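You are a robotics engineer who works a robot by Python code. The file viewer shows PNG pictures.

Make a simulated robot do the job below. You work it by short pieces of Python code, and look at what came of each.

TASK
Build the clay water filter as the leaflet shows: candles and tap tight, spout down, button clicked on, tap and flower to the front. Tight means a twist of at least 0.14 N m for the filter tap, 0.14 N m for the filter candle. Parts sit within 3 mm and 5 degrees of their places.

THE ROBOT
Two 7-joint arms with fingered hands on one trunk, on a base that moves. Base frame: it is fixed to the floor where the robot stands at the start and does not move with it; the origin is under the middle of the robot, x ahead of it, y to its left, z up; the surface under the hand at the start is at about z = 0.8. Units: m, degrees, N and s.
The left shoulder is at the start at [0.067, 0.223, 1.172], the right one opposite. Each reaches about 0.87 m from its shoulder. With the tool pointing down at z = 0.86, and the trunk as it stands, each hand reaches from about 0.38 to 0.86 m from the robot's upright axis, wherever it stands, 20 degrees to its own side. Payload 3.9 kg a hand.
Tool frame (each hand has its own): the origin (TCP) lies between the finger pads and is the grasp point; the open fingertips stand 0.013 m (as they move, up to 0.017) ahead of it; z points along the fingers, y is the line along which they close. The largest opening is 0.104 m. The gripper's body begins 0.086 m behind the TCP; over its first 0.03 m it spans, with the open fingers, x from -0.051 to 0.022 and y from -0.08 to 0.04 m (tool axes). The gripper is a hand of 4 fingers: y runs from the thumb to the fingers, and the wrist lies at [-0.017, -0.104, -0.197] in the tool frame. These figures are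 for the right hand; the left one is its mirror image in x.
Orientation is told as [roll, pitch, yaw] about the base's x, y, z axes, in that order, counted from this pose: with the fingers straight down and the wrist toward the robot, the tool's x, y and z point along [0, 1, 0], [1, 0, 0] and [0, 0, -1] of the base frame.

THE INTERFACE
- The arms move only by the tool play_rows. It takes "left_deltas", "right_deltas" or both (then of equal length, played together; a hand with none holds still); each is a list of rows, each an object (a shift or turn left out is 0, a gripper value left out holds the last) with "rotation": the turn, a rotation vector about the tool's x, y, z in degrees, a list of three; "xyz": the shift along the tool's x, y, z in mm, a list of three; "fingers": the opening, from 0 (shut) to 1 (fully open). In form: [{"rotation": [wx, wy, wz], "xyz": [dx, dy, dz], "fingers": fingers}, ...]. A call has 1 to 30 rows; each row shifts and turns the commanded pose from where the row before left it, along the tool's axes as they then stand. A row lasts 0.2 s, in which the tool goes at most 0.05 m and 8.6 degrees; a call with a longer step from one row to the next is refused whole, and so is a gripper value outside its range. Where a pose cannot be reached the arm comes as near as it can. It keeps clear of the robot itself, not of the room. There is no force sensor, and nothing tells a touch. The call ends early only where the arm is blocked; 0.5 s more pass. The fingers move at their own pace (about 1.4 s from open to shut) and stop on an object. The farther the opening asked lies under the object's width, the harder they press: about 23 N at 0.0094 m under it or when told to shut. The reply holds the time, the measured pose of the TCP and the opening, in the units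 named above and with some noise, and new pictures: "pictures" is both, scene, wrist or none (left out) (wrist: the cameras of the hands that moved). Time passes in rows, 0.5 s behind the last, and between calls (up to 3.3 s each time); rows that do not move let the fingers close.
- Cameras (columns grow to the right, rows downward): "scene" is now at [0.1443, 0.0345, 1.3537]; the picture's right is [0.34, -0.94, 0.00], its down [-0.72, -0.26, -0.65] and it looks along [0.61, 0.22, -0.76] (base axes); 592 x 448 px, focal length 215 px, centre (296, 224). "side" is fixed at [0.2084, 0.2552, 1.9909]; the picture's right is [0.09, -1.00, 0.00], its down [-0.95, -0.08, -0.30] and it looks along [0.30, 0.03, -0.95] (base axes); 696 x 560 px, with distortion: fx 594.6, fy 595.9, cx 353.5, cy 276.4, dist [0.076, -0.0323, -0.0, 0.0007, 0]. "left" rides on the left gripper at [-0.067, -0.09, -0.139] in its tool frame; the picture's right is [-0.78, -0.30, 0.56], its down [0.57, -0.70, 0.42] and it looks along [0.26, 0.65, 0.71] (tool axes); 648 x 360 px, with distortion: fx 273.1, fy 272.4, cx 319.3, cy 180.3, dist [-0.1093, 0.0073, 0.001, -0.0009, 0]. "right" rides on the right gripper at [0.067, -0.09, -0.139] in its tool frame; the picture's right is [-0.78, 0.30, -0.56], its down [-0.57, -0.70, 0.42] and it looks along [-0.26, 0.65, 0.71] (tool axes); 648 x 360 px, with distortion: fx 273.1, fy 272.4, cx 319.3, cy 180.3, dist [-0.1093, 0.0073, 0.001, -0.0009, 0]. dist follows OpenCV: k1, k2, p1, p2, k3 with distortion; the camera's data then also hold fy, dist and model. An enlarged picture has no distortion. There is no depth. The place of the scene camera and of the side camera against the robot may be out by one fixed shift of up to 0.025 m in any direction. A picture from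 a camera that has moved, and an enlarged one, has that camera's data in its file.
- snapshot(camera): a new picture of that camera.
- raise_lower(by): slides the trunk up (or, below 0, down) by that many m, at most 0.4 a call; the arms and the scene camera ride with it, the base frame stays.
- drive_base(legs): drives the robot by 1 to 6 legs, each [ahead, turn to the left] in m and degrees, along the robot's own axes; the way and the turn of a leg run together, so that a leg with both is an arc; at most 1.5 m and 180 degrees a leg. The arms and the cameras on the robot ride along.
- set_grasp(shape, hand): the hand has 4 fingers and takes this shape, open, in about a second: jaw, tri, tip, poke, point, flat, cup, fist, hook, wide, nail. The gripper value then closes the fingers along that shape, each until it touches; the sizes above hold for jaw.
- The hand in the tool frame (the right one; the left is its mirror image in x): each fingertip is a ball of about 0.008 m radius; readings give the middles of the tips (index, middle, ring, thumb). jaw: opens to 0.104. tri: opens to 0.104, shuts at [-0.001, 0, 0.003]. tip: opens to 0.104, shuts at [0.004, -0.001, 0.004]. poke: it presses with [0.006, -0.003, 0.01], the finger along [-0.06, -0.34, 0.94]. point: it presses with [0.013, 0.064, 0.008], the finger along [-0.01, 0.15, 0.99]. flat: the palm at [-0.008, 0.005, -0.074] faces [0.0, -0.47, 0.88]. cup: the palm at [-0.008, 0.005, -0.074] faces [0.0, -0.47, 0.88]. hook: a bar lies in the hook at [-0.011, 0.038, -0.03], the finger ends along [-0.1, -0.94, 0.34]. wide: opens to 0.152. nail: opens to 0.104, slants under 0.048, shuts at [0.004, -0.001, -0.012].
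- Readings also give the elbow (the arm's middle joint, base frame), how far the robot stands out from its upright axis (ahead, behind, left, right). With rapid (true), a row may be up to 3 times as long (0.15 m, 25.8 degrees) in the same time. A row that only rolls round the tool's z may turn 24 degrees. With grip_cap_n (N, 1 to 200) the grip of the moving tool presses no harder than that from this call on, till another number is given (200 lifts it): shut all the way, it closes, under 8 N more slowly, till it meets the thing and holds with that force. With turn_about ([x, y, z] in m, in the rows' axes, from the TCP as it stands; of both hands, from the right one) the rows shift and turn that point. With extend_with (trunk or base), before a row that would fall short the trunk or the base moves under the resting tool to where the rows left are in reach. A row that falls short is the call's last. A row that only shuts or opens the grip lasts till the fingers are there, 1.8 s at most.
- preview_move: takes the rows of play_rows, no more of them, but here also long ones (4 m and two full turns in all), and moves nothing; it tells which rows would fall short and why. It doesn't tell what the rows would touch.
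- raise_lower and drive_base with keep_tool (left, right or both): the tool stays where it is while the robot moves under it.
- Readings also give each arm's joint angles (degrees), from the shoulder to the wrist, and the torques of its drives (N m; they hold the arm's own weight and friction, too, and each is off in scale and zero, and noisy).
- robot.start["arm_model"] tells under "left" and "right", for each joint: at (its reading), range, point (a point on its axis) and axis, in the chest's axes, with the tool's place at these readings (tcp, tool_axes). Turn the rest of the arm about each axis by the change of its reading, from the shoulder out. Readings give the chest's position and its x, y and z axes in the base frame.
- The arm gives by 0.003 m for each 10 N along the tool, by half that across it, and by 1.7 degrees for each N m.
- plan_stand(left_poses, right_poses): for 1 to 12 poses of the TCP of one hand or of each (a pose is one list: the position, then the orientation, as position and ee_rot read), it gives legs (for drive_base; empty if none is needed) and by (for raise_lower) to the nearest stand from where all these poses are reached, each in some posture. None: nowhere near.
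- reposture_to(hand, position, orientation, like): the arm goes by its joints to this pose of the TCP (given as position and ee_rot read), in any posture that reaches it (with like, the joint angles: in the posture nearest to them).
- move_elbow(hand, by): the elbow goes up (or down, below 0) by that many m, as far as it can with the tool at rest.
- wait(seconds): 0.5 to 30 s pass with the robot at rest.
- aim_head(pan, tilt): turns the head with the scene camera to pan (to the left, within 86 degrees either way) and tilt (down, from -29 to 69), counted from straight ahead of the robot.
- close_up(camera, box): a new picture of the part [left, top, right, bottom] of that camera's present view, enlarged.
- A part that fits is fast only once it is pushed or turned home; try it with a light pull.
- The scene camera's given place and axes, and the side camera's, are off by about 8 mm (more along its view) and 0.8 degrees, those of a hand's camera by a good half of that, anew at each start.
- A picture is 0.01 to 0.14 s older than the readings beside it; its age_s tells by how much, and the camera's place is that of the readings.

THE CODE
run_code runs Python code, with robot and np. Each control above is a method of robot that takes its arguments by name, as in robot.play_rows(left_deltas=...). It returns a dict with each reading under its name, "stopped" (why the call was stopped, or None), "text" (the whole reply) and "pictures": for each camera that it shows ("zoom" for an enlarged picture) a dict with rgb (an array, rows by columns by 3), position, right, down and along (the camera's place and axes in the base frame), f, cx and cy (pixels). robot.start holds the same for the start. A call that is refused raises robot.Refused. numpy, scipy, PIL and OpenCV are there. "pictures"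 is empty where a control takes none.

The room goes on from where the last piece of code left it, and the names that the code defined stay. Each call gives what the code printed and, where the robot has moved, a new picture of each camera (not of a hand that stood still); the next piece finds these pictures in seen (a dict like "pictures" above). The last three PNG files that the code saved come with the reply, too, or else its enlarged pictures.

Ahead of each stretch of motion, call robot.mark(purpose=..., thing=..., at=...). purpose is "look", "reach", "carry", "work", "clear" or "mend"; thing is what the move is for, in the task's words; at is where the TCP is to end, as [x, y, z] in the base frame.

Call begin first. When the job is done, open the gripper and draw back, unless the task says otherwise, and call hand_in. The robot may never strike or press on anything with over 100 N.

Request:
begin()

```text
The code runs in /workdir/runs/start0.
t: 0.0
left_position: [0.4211, 0.4369, 1.0692]
left_ee_rot: [0.0, 0.0, -0.1]
left_opening: 0.1037
left_shape: jaw
left_fingertips: [[-0.0123, 0.0593, 0.0024], [0.0102, 0.06, 0.0037], [0.0347, 0.0598, -0.0005], [-0.0008, -0.0609, 0.0005]]
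left_joint angles: [-8.3, 56.0, 39.1, 134.7, 67.3, -98.2, 18.0]
left_joint torques: [5.65, 10.22, 5.41, 2.12, -0.53, 0.69, 0.14]
left_elbow: [0.0607, 0.473, 1.0276]
right_position: [0.5974, -0.0241, 1.1511]
right_ee_rot: [-0.1, -0.1, 0.1]
right_opening: 0.1037
right_shape: jaw
right_fingertips: [[0.012, 0.0587, 0.0032], [-0.0108, 0.0606, 0.0043], [-0.0353, 0.0592, -0.0002], [-0.0002, -0.0594, 0.0008]]
right_joint angles: [92.2, 50.0, -57.2, 87.1, -110.7, 88.9, -125.6]
right_joint torques: [19.12, 4.69, 8.89, -0.96, 0.07, -0.67, 0.17]
right_elbow: [0.3478, -0.3398, 1.2592]
trunk travel left (down, up): [-0.625, 0.315]
robot x, y, heading: [0.0012, -0.0016, 0.1]
stands out: [0.675, 0.235, 0.548, 0.412]
chest position: [0.0, -0.0009, 1.1718]
chest axes: [[1.0, 0.0, -0.0002], [0.0, 1.0, -0.0001], [0.0002, 0.0001, 1.0]]
head pan, tilt: [20.0, 49.7]
at 0 s; pictures: scene, right, left, side
```

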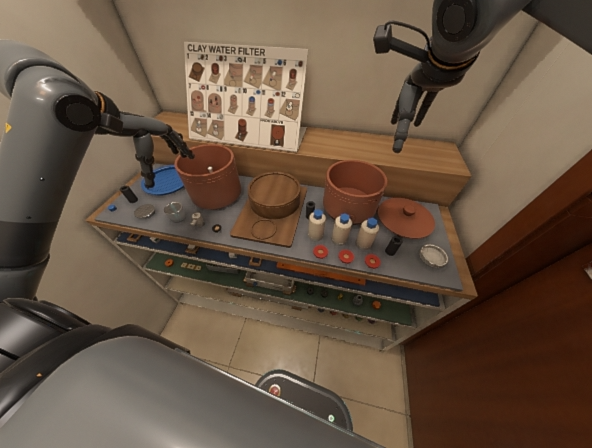

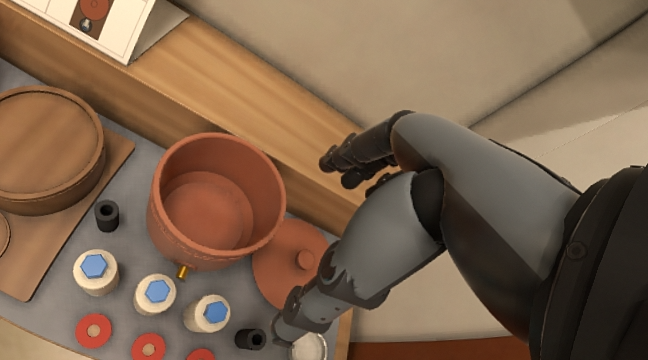

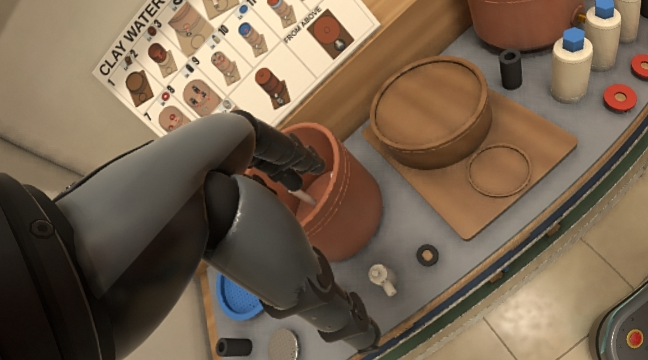

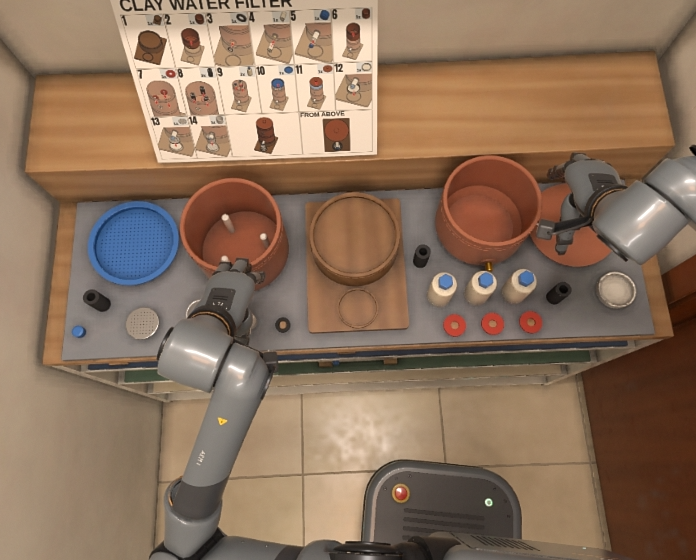

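```python
from PIL import Image
import cv2, json
def save(p,name):
    Image.fromarray(p['rgb']).save(name)
r=robot.close_up(camera='side',box=[110,0,390,170]); save(r['pictures']['zoom'],'leaf_side.png'); print(r['text']); print(r['pictures']['zoom']['rgb'].shape)
r=robot.close_up(camera='scene',box=[175,35,315,155]); save(r['pictures']['zoom'],'leaf_scene.png'); print(r['text'])
print(robot.start.keys())
print(robot.start['arm_model'])
```

```text
2.51 times; it has an f, cx and cy of its own
(562, 696, 3)
3.73 times; it has an f, cx and cy of its own
dict_keys(['stopped', 'text', 't', 'left_position', 'left_ee_rot', 'left_opening', 'left_shape', 'left_fingertips', 'left_joint angles', 'left_joint torques', 'left_elbow', 'right_position', 'right_ee_rot', 'right_opening', 'right_shape', 'right_fingertips', 'right_joint angles', 'right_joint torques', 'right_elbow', 'trunk travel left (down, up)', 'robot x, y, heading', 'stands out', 'chest position', 'chest axes', 'head pan, tilt', 'pictures', 'arm_model'])
{'left': {'at': [-8.35, 56.04, 39.14, 134.67, 67.29, -98.17, 18.01], 'range': [[-66.0, 170.0], [-23.0, 147.0], [-147.0, 147.0], [2.0, 144.0], [-164.0, 164.0], [-115.0, 115.0], [-172.0, 172.0]], 'point': [[0.0698, 0.1534, 0.0001], [0.0668, 0.2228, 0.0003], [0.057, 0.2946, -0.0475], [0.0587, 0.4735, -0.1466], [0.1463, 0.4658, -0.0755], [0.3158, 0.4534, 0.0936], [0.3489, 0.4534, 0.0497]], 'axis': [[0.0, -0.9553, -0.2956], [0.9894, 0.0429, -0.1385], [0.113, -0.8271, 0.5506], [0.554, -0.4076, -0.7259], [-0.666, 0.3061, -0.6802], [-0.2469, -0.951, -0.1863], [-0.602, -0.0001, 0.7985]], 'slides': [False, False, False, False, False, False, False], 'tcp': [0.4203, 0.4366, -0.1029], 'tool_axes': [[0.0001, 1.0, 0.0001], [1.0, -0.0001, 0.0003], [0.0003, 0.0001, -1.0]]}, 'right':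 {'at': [92.17, 49.99, -57.15, 87.11, -110.66, 88.9, -125.57], 'range': [[-66.0, 170.0], [-23.0, 147.0], [-147.0, 147.0], [2.0, 144.0], [-164.0, 164.0], [-115.0, 115.0], [-172.0, 172.0]], 'point': [[0.0698, -0.1537, 0.0001], [0.0903, -0.2169, 0.0204], [0.1632, -0.261, 0.037], [0.3462, -0.3388, 0.0852], [0.4224, -0.2665, 0.1269], [0.4927, -0.0422, 0.1744], [0.5258, -0.0422, 0.1305]], 'axis': [[0.0, -0.9554, 0.2954], [0.038, -0.2952, -0.9547], [0.84, -0.5081, 0.1906], [-0.3256, -0.1908, 0.9261], [0.4759, 0.8132, 0.3349], [-0.6496, 0.5818, -0.4895], [0.6019, 0.0002, -0.7986]], 'slides': [False, False, False, False, False, False, False], 'tcp': [0.5972, -0.0253, -0.0221], 'tool_axes': [[0.0, 1.0, 0.0003], [1.0, 0.0, 0.0001], [0.0001, 0.0003, -1.0]]}}
at 0 s; pictures: leaf_side.png, leaf_scene.png
```

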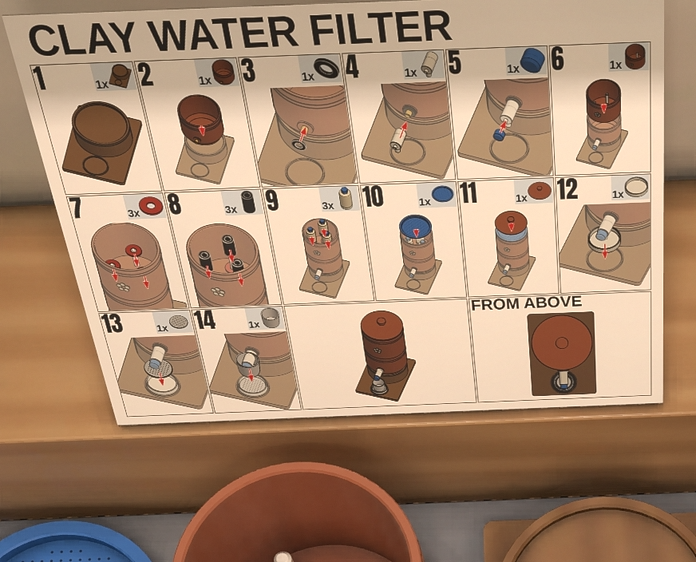

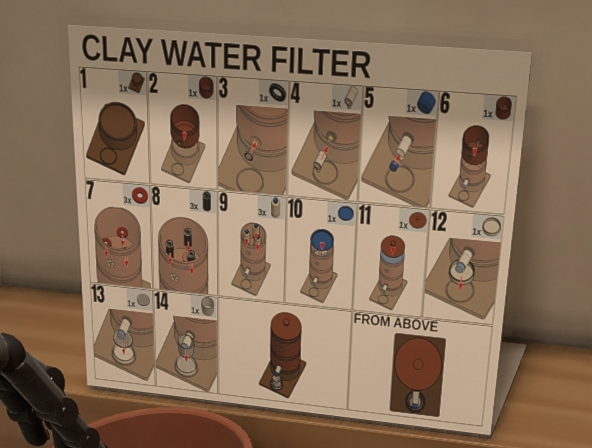

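```python
def zoom(cam,box,name):
    r=robot.close_up(camera=cam,box=box); p=r['pictures']['zoom']; save(p,name); return p
zoom('side',[118,8,228,90],'a.png')
zoom('side',[210,0,320,85],'b.png')
zoom('side',[280,0,390,85],'c.png')
```

```text
at 0 s; pictures: a.png, b.png, c.png
```

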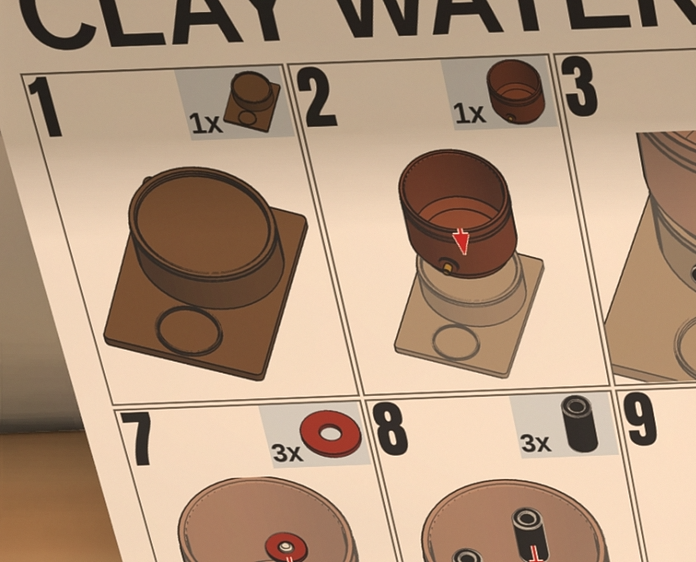

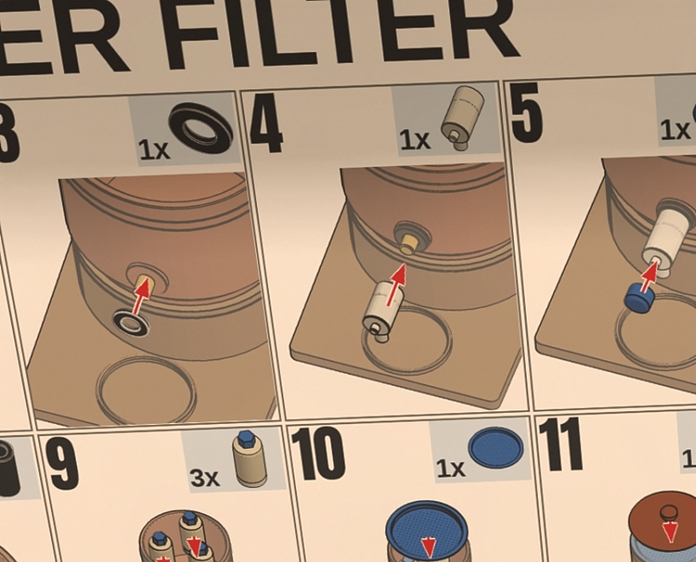

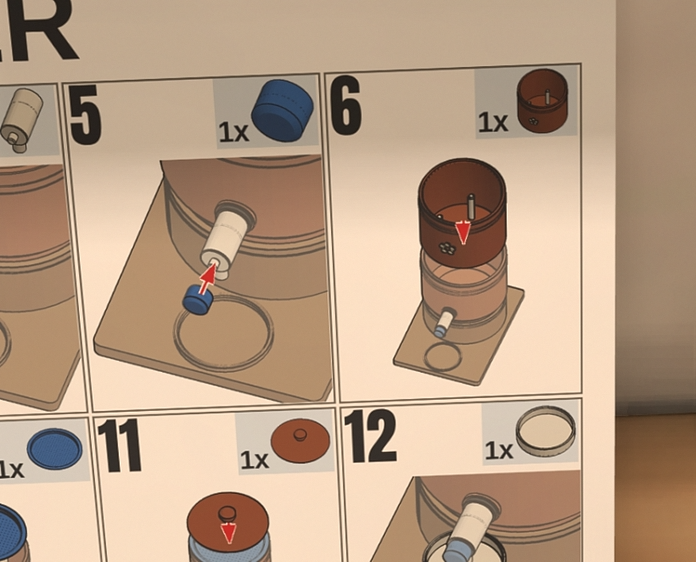

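```python
zoom('side',[135,60,245,145],'a.png')
zoom('side',[215,55,325,145],'b.png')
zoom('side',[285,55,385,160],'c.png')
```

```text
at 0 s; pictures: a.png, b.png, c.png
```

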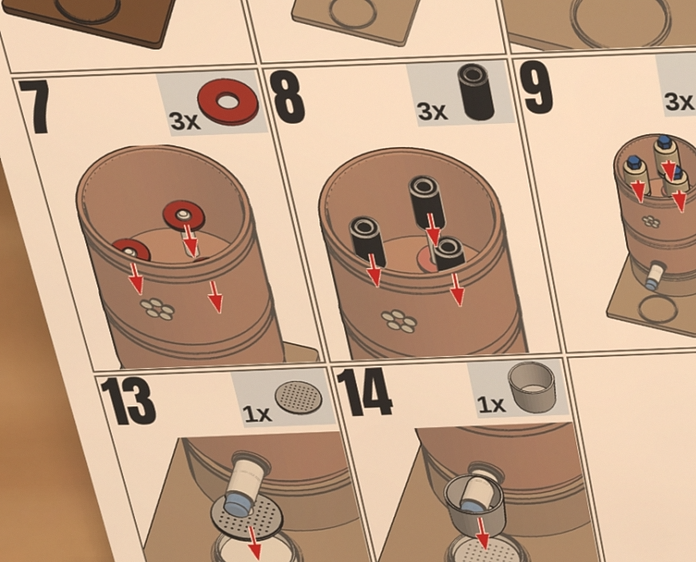

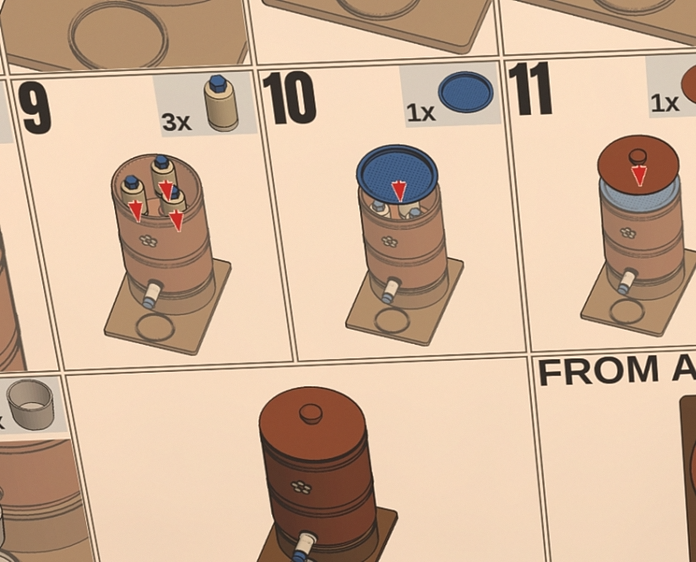

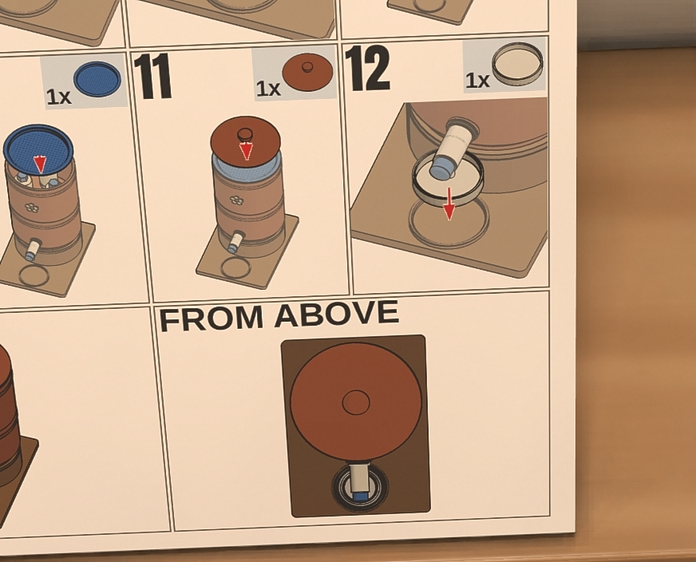

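```python
zoom('side',[145,105,235,170],'a.png')
zoom('side',[225,100,315,165],'b.png')
zoom('left',[90,0,390,160],'c.png')
```

```text
at 0 s; pictures: a.png, b.png, c.png
```

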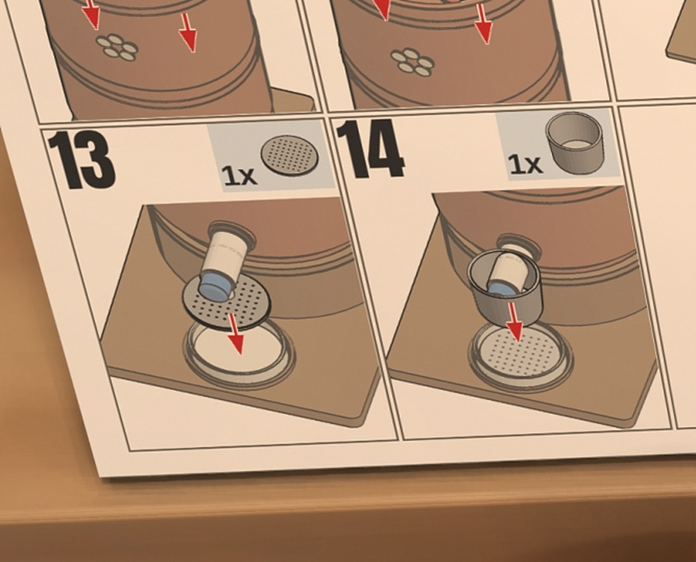

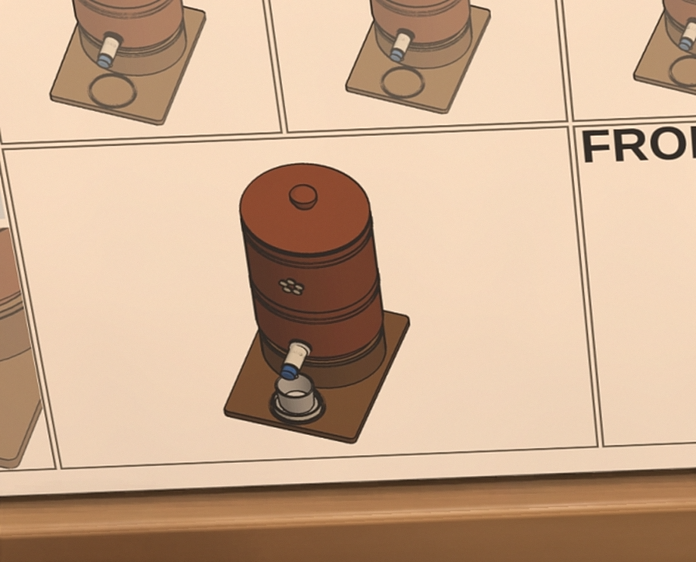

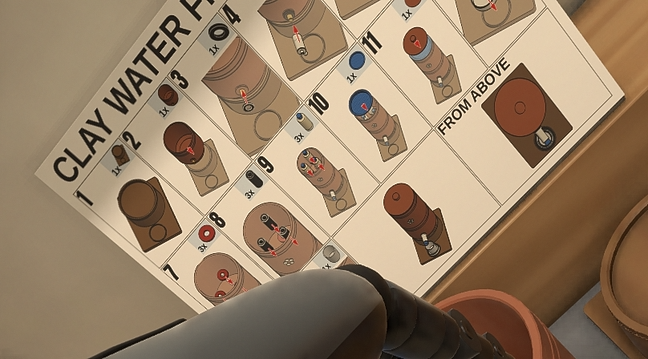

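```python
zoom('side',[55,170,305,370],'a.png')
zoom('side',[280,150,500,350],'b.png')
zoom('side',[420,150,660,350],'c.png')
```

```text
at 0 s; pictures: a.png, b.png, c.png
```

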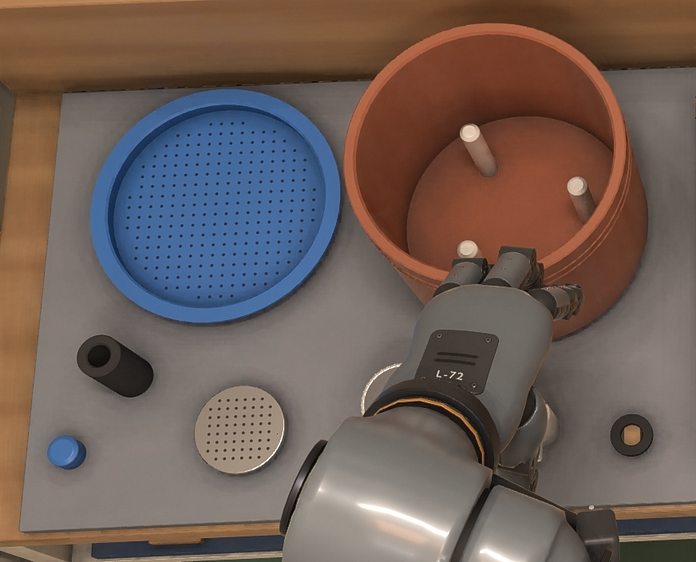

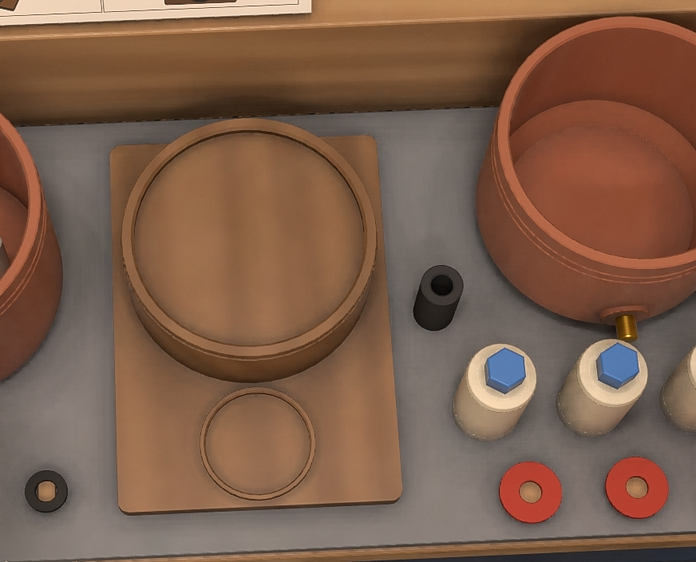

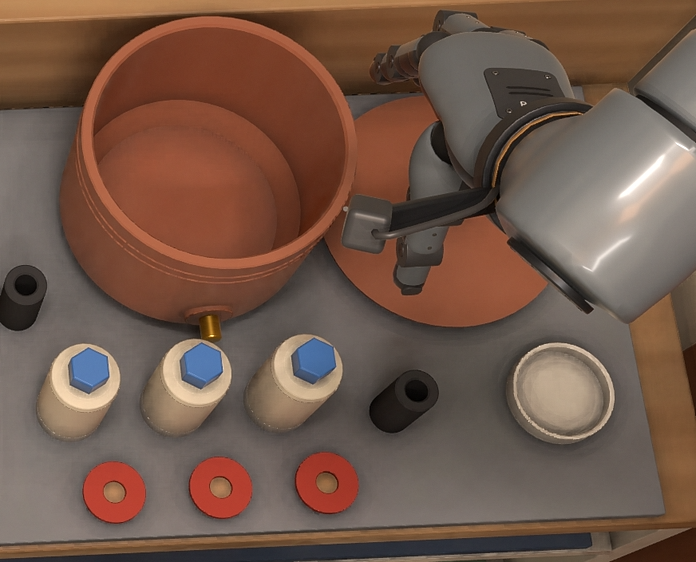

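```python
zoom('scene',[95,140,245,250],'a.png')
zoom('scene',[210,155,350,260],'b.png')
zoom('scene',[295,155,465,285],'c.png')
```

```text
at 0 s; pictures: a.png, b.png, c.png
```

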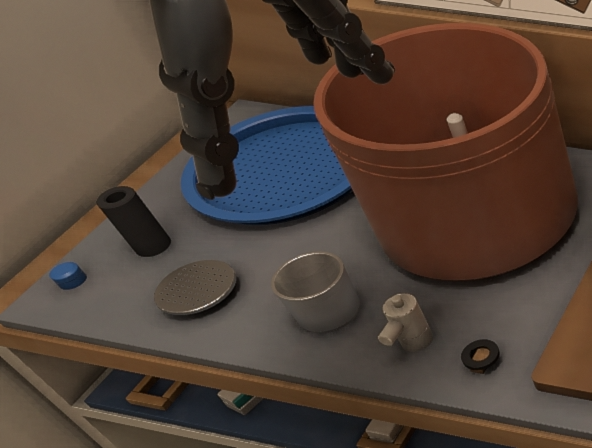

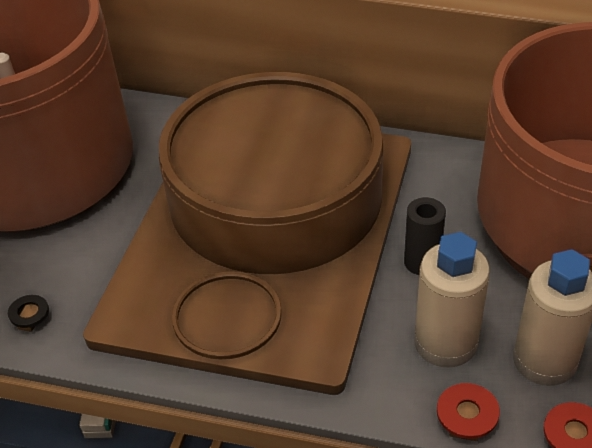

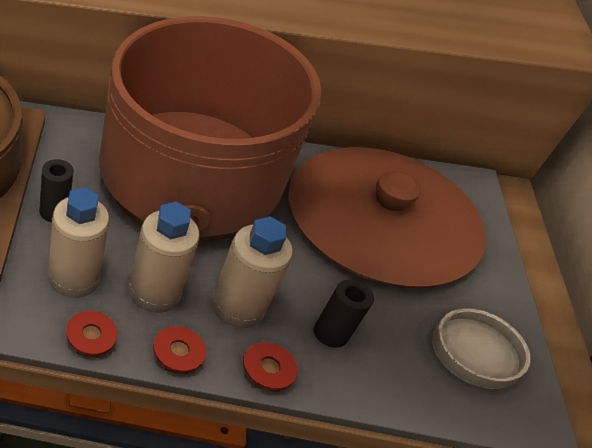

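```python
for k,v in robot.start['pictures'].items():
    print(k,{a:(b if a!='rgb' else b.shape) for a,b in v.items()})
p=zoom('scene',[155,190,230,245],'a.png'); print({a:(b if a!='rgb' else b.shape) for a,b in p.items()})
p=zoom('left',[340,225,460,310],'b.png'); print({a:(b if a!='rgb' else b.shape) for a,b in p.items()})
zoom('left',[540,0,648,120],'c.png')
```

```text
scene {'position': array([0.1443, 0.0345, 1.3537]), 'right': array([ 3.421e-01, -9.397e-01,  1.000e-04]), 'down': array([-0.7173, -0.2611, -0.646 ]), 'along': array([ 0.607 ,  0.2209, -0.7633]), 'f': 214.9, 'cx': 296.0, 'cy': 224.0, 'age_s': 0.013, 'rgb': (448, 592, 3)}
right {'position': array([0.508 , 0.0427, 1.2899]), 'right': array([ 0.2961, -0.776 ,  0.5568]), 'down': array([-0.7019, -0.5723, -0.4242]), 'along': array([ 0.6478, -0.2652, -0.7141]), 'f': 273.1, 'cx': 319.3, 'cy': 180.3, 'fy': 272.4, 'dist': array([-0.1093,  0.0073,  0.001 , -0.0009,  0.    ]), 'model': 'radial', 'age_s': 0.031, 'rgb': (360, 648, 3)}
left {'position': array([0.3318, 0.3701, 1.209 ]), 'right': array([-0.2954, -0.7765, -0.5566]), 'down': array([-0.7026,  0.5713, -0.4241]), 'along': array([ 0.6473,  0.2658, -0.7144]), 'f': 273.1, 'cx': 319.3, 'cy': 180.3, 'fy': 272.4, 'dist': array([-0.1093,  0.0073,  0.001 , -0.0009,  0.    ]), 'model': 'radial', 'age_s': 0.032, 'rgb': (360, 648, 3)}
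side {'position': array([0.2084, 0.2552, 1.9909]), 'right': array([ 0.0887, -0.9961,  0.    ]), 'down': array([-0.9494, -0.0845, -0.3023]), 'along': array([ 0.3012,  0.0268, -0.9532]), 'f': 594.6, 'cx': 353.5, 'cy': 276.4, 'fy': 595.9, 'dist': array([ 0.076 , -0.0323, -0.    ,  0.0007,  0.    ]), 'model': 'radial', 'age_s': 0.099, 'rgb': (560, 696, 3)}
{'position': array([0.1443, 0.0345, 1.3537]), 'right': array([ 3.421e-01, -9.397e-01,  1.000e-04]), 'down': array([-0.7173, -0.2611, -0.646 ]), 'along': array([ 0.607 ,  0.2209, -0.7633]), 'f': 1696.3, 'cx': 1113.0, 'cy': 275.3, 'age_s': 0.013, 'rgb': (448, 592, 3)}
{'position': array([0.3318, 0.3701, 1.209 ]), 'right': array([-0.2954, -0.7765, -0.5566]), 'down': array([-0.7026,  0.5713, -0.4241]), 'along': array([ 0.6473,  0.2658, -0.7144]), 'f': 1055.7, 'cx': -5.4, 'cy': -174.0, 'age_s': 0.032, 'rgb': (359, 648, 3)}
at 0 s; pictures: a.png, b.png, c.png
```

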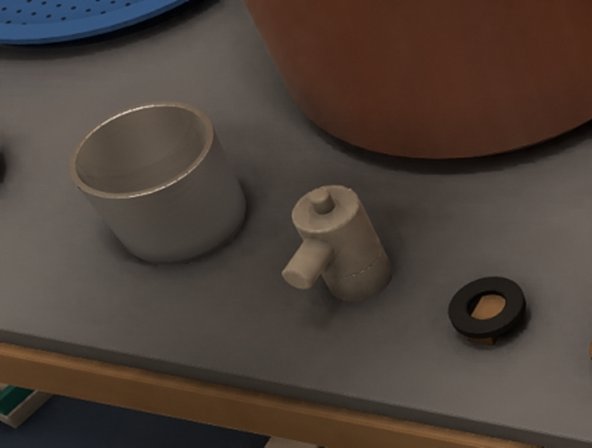

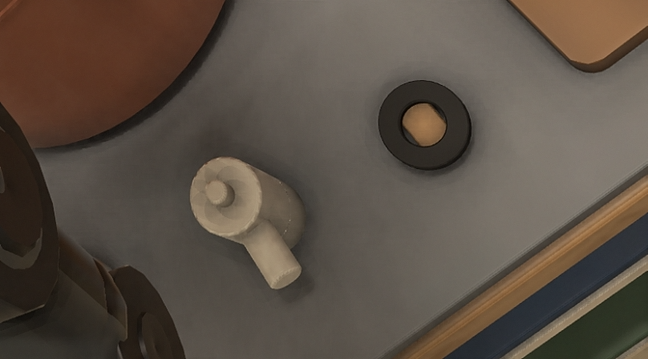

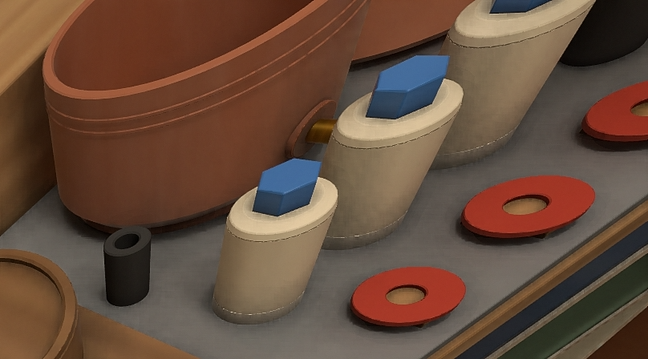

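```python
import time, os, pickle
print(os.getcwd())
from scipy.spatial.transform import Rotation as Rot
from scipy.optimize import least_squares
np.set_printoptions(precision=4,suppress=True,linewidth=160)
R0=np.array([[0,1,0],[1,0,0],[0,0,-1.]]).T
def rpy2R(rpy): return Rot.from_euler('xyz',rpy,degrees=True).as_matrix()@R0
def R2rpy(R): return Rot.from_matrix(R@R0.T).as_euler('xyz',degrees=True)
def camR(p):
    R=np.stack([p['right'],p['down'],p['along']],1); U,_,V=np.linalg.svd(R); return U@V
def norm_xy(p,uv):
    uv=np.asarray(uv,float).reshape(-1,2)
    K=np.array([[p['f'],0,p['cx']],[0,p.get('fy',p['f']),p['cy']],[0,0,1]])
    if 'dist' in p:
        return cv2.undistortPointsIter(uv.reshape(-1,1,2),K,np.array(p['dist']),None,None,(3,50,1e-9)).reshape(-1,2)
    return (uv-K[:2,2])/[K[0,0],K[1,1]]
CORR={c:np.zeros(6) for c in ['scene','side','left','right']}  # rotvec (cam frame), shift (cam frame)
def pose(p,corr=None):
    c=(corr or CORR)[p['cam']]; R=camR(p)
    return R@Rot.from_rotvec(c[:3]).as_matrix(), np.array(p['position'])+R@c[3:6]
def proj(p,X,corr=None):
    R,t=pose(p,corr); Y=(np.asarray(X,float).reshape(-1,3)-t)@R
    x=Y[:,0]/Y[:,2]; y=Y[:,1]/Y[:,2]
    if 'dist' in p:
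        k1,k2,p1,p2,k3=p['dist']; r2=x*x+y*y; s=1+k1*r2+k2*r2**2+k3*r2**3
        x,y=x*s+2*p1*x*y+p2*(r2+2*x*x), y*s+p1*(r2+2*y*y)+2*p2*x*y
    return np.stack([p['f']*x+p['cx'],p.get('fy',p['f'])*y+p['cy']],1)
def ray(p,uv,corr=None):
    R,t=pose(p,corr); n=norm_xy(p,uv); d=np.c_[n,np.ones(len(n))]@R.T
    return t,d/np.linalg.norm(d,axis=1,keepdims=True)
def onz(p,uv,z):
    t,d=ray(p,uv); return (t+d*((z-t[2])/d[:,2:3])).squeeze()
def tri(obs):
    A=np.zeros((3,3)); b=np.zeros(3); L=[]
    for p,uv in obs:
        t,d=ray(p,uv); d=d[0]; M=np.eye(3)-np.outer(d,d); A+=M; b+=M@t; L.append((M,t))
    X=np.linalg.solve(A,b); return X,[round(1000*np.linalg.norm(M@(X-t)),1) for M,t in L]
def zoom(cam,box,name=None):
    r=robot.close_up(camera=cam,box=[int(round(b)) for b in box]); p=r['pictures']['zoom']; p['cam']=cam
    if name: save(p,name)
    return p
def snap(cam,name=None):
    r=robot.snapshot(camera=cam); p=r['pictures'][cam]; p['cam']=cam
    if name: save(p,name)
    return p
S0=robot.start['pictures']
for k in S0: S0[k]['cam']=k
# coarse triangulation
F={'candle1':dict(side=(446,282),scene=(318,214),right=(95,266),left=(574,35)),
   'washer1':dict(side=(454.5,325),scene=(321,252),right=(93,330),left=(620,97)),
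   'sleeve1':dict(side=(423,251),scene=(311,204),right=(107,209),left=(511,54)),
   'seal':dict(side=(283,325),scene=(216.5,227.5),left=(427,254))}
for n,o in F.items():
    print(n,tri([(S0[c],uv) for c,uv in o.items()]), tri([(S0[c],uv) for c,uv in o.items() if c in('side','scene')]))
```

```text
/workdir/runs/start0
candle1 (array([0.5445, 0.1105, 0.9211]), [np.float64(6.1), np.float64(5.1), np.float64(3.1), np.float64(5.7)]) (array([0.5509, 0.1136, 0.9149]), [np.float64(3.5), np.float64(3.5)])
washer1 (array([0.4854, 0.0788, 0.8315]), [np.float64(6.2), np.float64(3.5), np.float64(2.5), np.float64(6.5)]) (array([0.4917, 0.0804, 0.8247]), [np.float64(3.1), np.float64(3.1)])
sleeve1 (array([0.6155, 0.1515, 0.88  ]), [np.float64(8.5), np.float64(4.2), np.float64(1.9), np.float64(8.1)]) (array([0.626 , 0.1556, 0.8704]), [np.float64(3.1), np.float64(3.1)])
seal (array([0.4564, 0.4133, 0.8342]), [np.float64(6.4), np.float64(2.3), np.float64(7.7)]) (array([0.4629, 0.419 , 0.8268]), [np.float64(0.6), np.float64(0.6)])
at 0 s; pictures: none, as the robot has not moved
```

```python
from scipy.ndimage import map_coordinates, gaussian_filter
from PIL import ImageDraw
SIZE={'scene':(592,448),'side':(696,560),'left':(648,360),'right':(648,360)}
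CUR=dict(S0)
def zoom_at(cam,X,half,name=None,maxz=6.5):
    p=CUR[cam]; R,t=pose(p); X=np.asarray(X,float)
    pts=X+half*np.array([[1,0,0],[-1,0,0],[0,1,0],[0,-1,0],[0,0,1],[0,0,-1.]])
    uv=proj(p,pts); lo=uv.min(0); hi=uv.max(0); W,H=SIZE[cam]
    c=(lo+hi)/2; s=max((hi-lo)[0]/W,(hi-lo)[1]/H,1/maxz); s=min(s,1)
    w,h=W*s,H*s
    l=np.clip(c[0]-w/2,0,W-w); tp=np.clip(c[1]-h/2,0,H-h)
    return zoom(cam,[l,tp,l+w,tp+h],name)
def basis(n):
    n=np.asarray(n,float); n=n/np.linalg.norm(n); a=np.array([1.,0,0]) if abs(n[0])<0.8 else np.array([0,1.,0])
    u=a-n*(a@n); u/=np.linalg.norm(u); return u,np.cross(n,u),n
def circ(c,r,n=(0,0,1),N=90,a0=0,a1=360):
    u,v,_=basis(n); a=np.radians(np.linspace(a0,a1,N,endpoint=False))
    return np.asarray(c)+r*(np.outer(np.cos(a),u)+np.outer(np.sin(a),v))
def overlay(p,sets,name=None,cols=None,scale=1,rad=0.8):
    im=Image.fromarray(p['rgb']); 
    if scale!=1: im=im.resize((int(im.width*scale),int(im.height*scale)),Image.BICUBIC)
    d=ImageDraw.Draw(im); cols=cols or ['lime','cyan','yellow','magenta','white','red']
    for i,X in enumerate(sets):
        X=np.asarray(X,float); X=X.reshape(-1,X.shape[-1]); uv=proj(p,X) if X.shape[1]==3 else X
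        for u,v in (uv+0.5)*scale-0.5: 
            if np.isfinite(u) and abs(u)<5000 and abs(v)<5000: d.ellipse([u-rad,v-rad,u+rad,v+rad],fill=cols[i%len(cols)])
    if name: im.save(name)
    return im
def sheet(ims,name,cols=2,w=None):
    ims=[Image.fromarray(i['rgb']) if isinstance(i,dict) else i for i in ims]
    W=max(i.width for i in ims); H=max(i.height for i in ims); rows=-(-len(ims)//cols)
    S=Image.new('RGB',(W*cols,H*rows))
    for k,i in enumerate(ims): S.paste(i,((k%cols)*W,(k//cols)*H))
    if w: S=S.resize((w,int(S.height*w/S.width)),Image.LANCZOS)
    S.save(name)
def grid(p,step=50,scale=1,gain=1):
    a=p['rgb'] if isinstance(p,dict) else np.array(p)
    if gain!=1: a=np.clip(255*(a/255.)**(1/gain),0,255).astype(np.uint8)
    im=Image.fromarray(a)
    if scale!=1: im=im.resize((int(im.width*scale),int(im.height*scale)),Image.BICUBIC)
    d=ImageDraw.Draw(im)
    for x in range(0,a.shape[1],step):
        d.text((x*scale+2,0),str(x),fill='yellow')
        for y in range(0,a.shape[0],step): d.ellipse([(x+.5)*scale-1.5,(y+.5)*scale-1.5,(x+.5)*scale+.5,(y+.5)*scale+.5],fill='yellow')
    for y in range(0,a.shape[0],step): d.text((0,y*scale+2),str(y),fill='yellow')
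    return im
# coarse geometry from the side camera
for n,uv,z in [('w1',(454.5,325),.83),('w2',(492.5,323.5),.83),('w3',(530.5,321.5),.83),('standL',(311,235),.88),('standR',(400,235),.88),('lowL',(443,194),.93),('lowR',(542,194),.93)]:
    print(n,onz(S0['side'],uv,z))
Z={}
for c in ['side','scene','left','right']:
    Z[c,'w']=zoom_at(c,[0.485,0.02,0.83],0.085)
sheet([grid(Z[c,'w']) for c in ['side','scene','left','right']],'a.png')
```

```text
w1 [0.4921 0.0786 0.83  ]
w2 [0.502  0.0038 0.83  ]
w3 [ 0.5129 -0.0706  0.83  ]
standL [0.6383 0.3789 0.88  ]
standR [0.6541 0.2014 0.88  ]
lowL [0.7267 0.1261 0.93  ]
lowR [ 0.7426 -0.0642  0.93  ]
at 0 s; pictures: a.png
```

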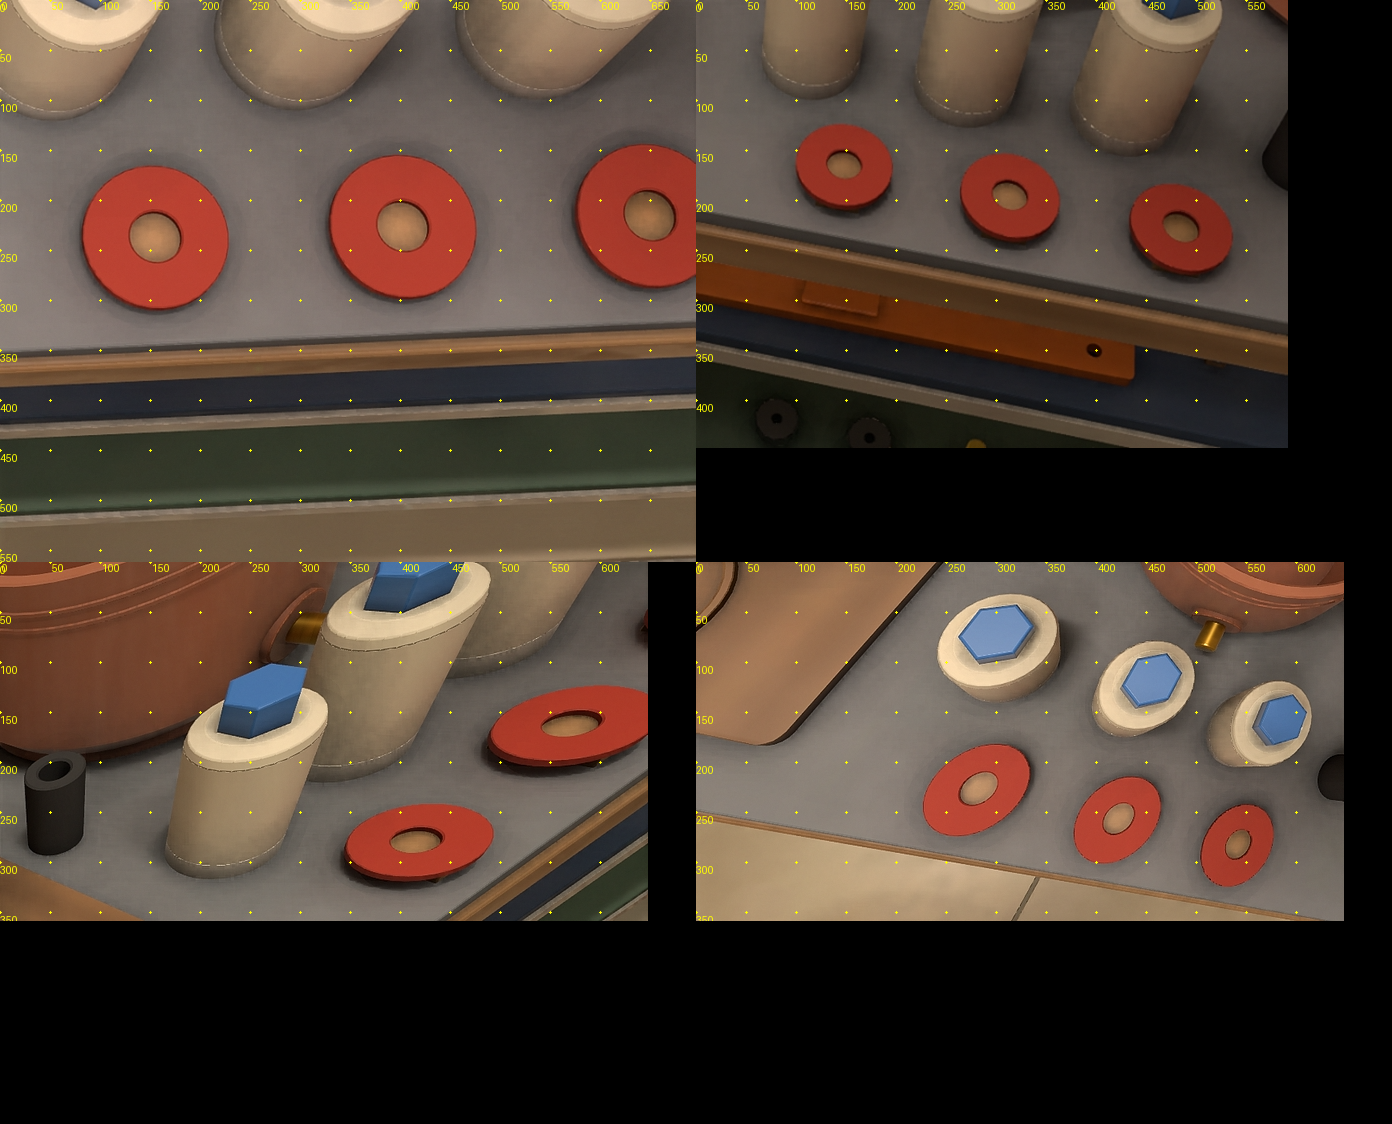

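```python
Z['side','lf']=zoom('side',[110,0,390,170]); Z['scene','lf']=zoom('scene',[175,35,315,155]); Z['left','lf']=zoom('left',[90,0,390,160]); Z['right','lf']=zoom('right',[0,0,180,100])
sheet([grid(Z[c,'lf']) for c in ['side','scene','left','right']],'a.png')
for c in ['side','scene','left','right']:
    Z[c,'st']=zoom_at(c,[0.60,0.285,0.85],0.15)
sheet([grid(Z[c,'st']) for c in ['side','scene','left','right']],'b.png')
for c in ['side','scene','left','right']:
    Z[c,'lo']=zoom_at(c,[0.67,0.035,0.88],0.125)
sheet([grid(Z[c,'lo']) for c in ['side','scene','left','right']],'c.png')
```

```text
at 0 s; pictures: a.png, b.png, c.png
```

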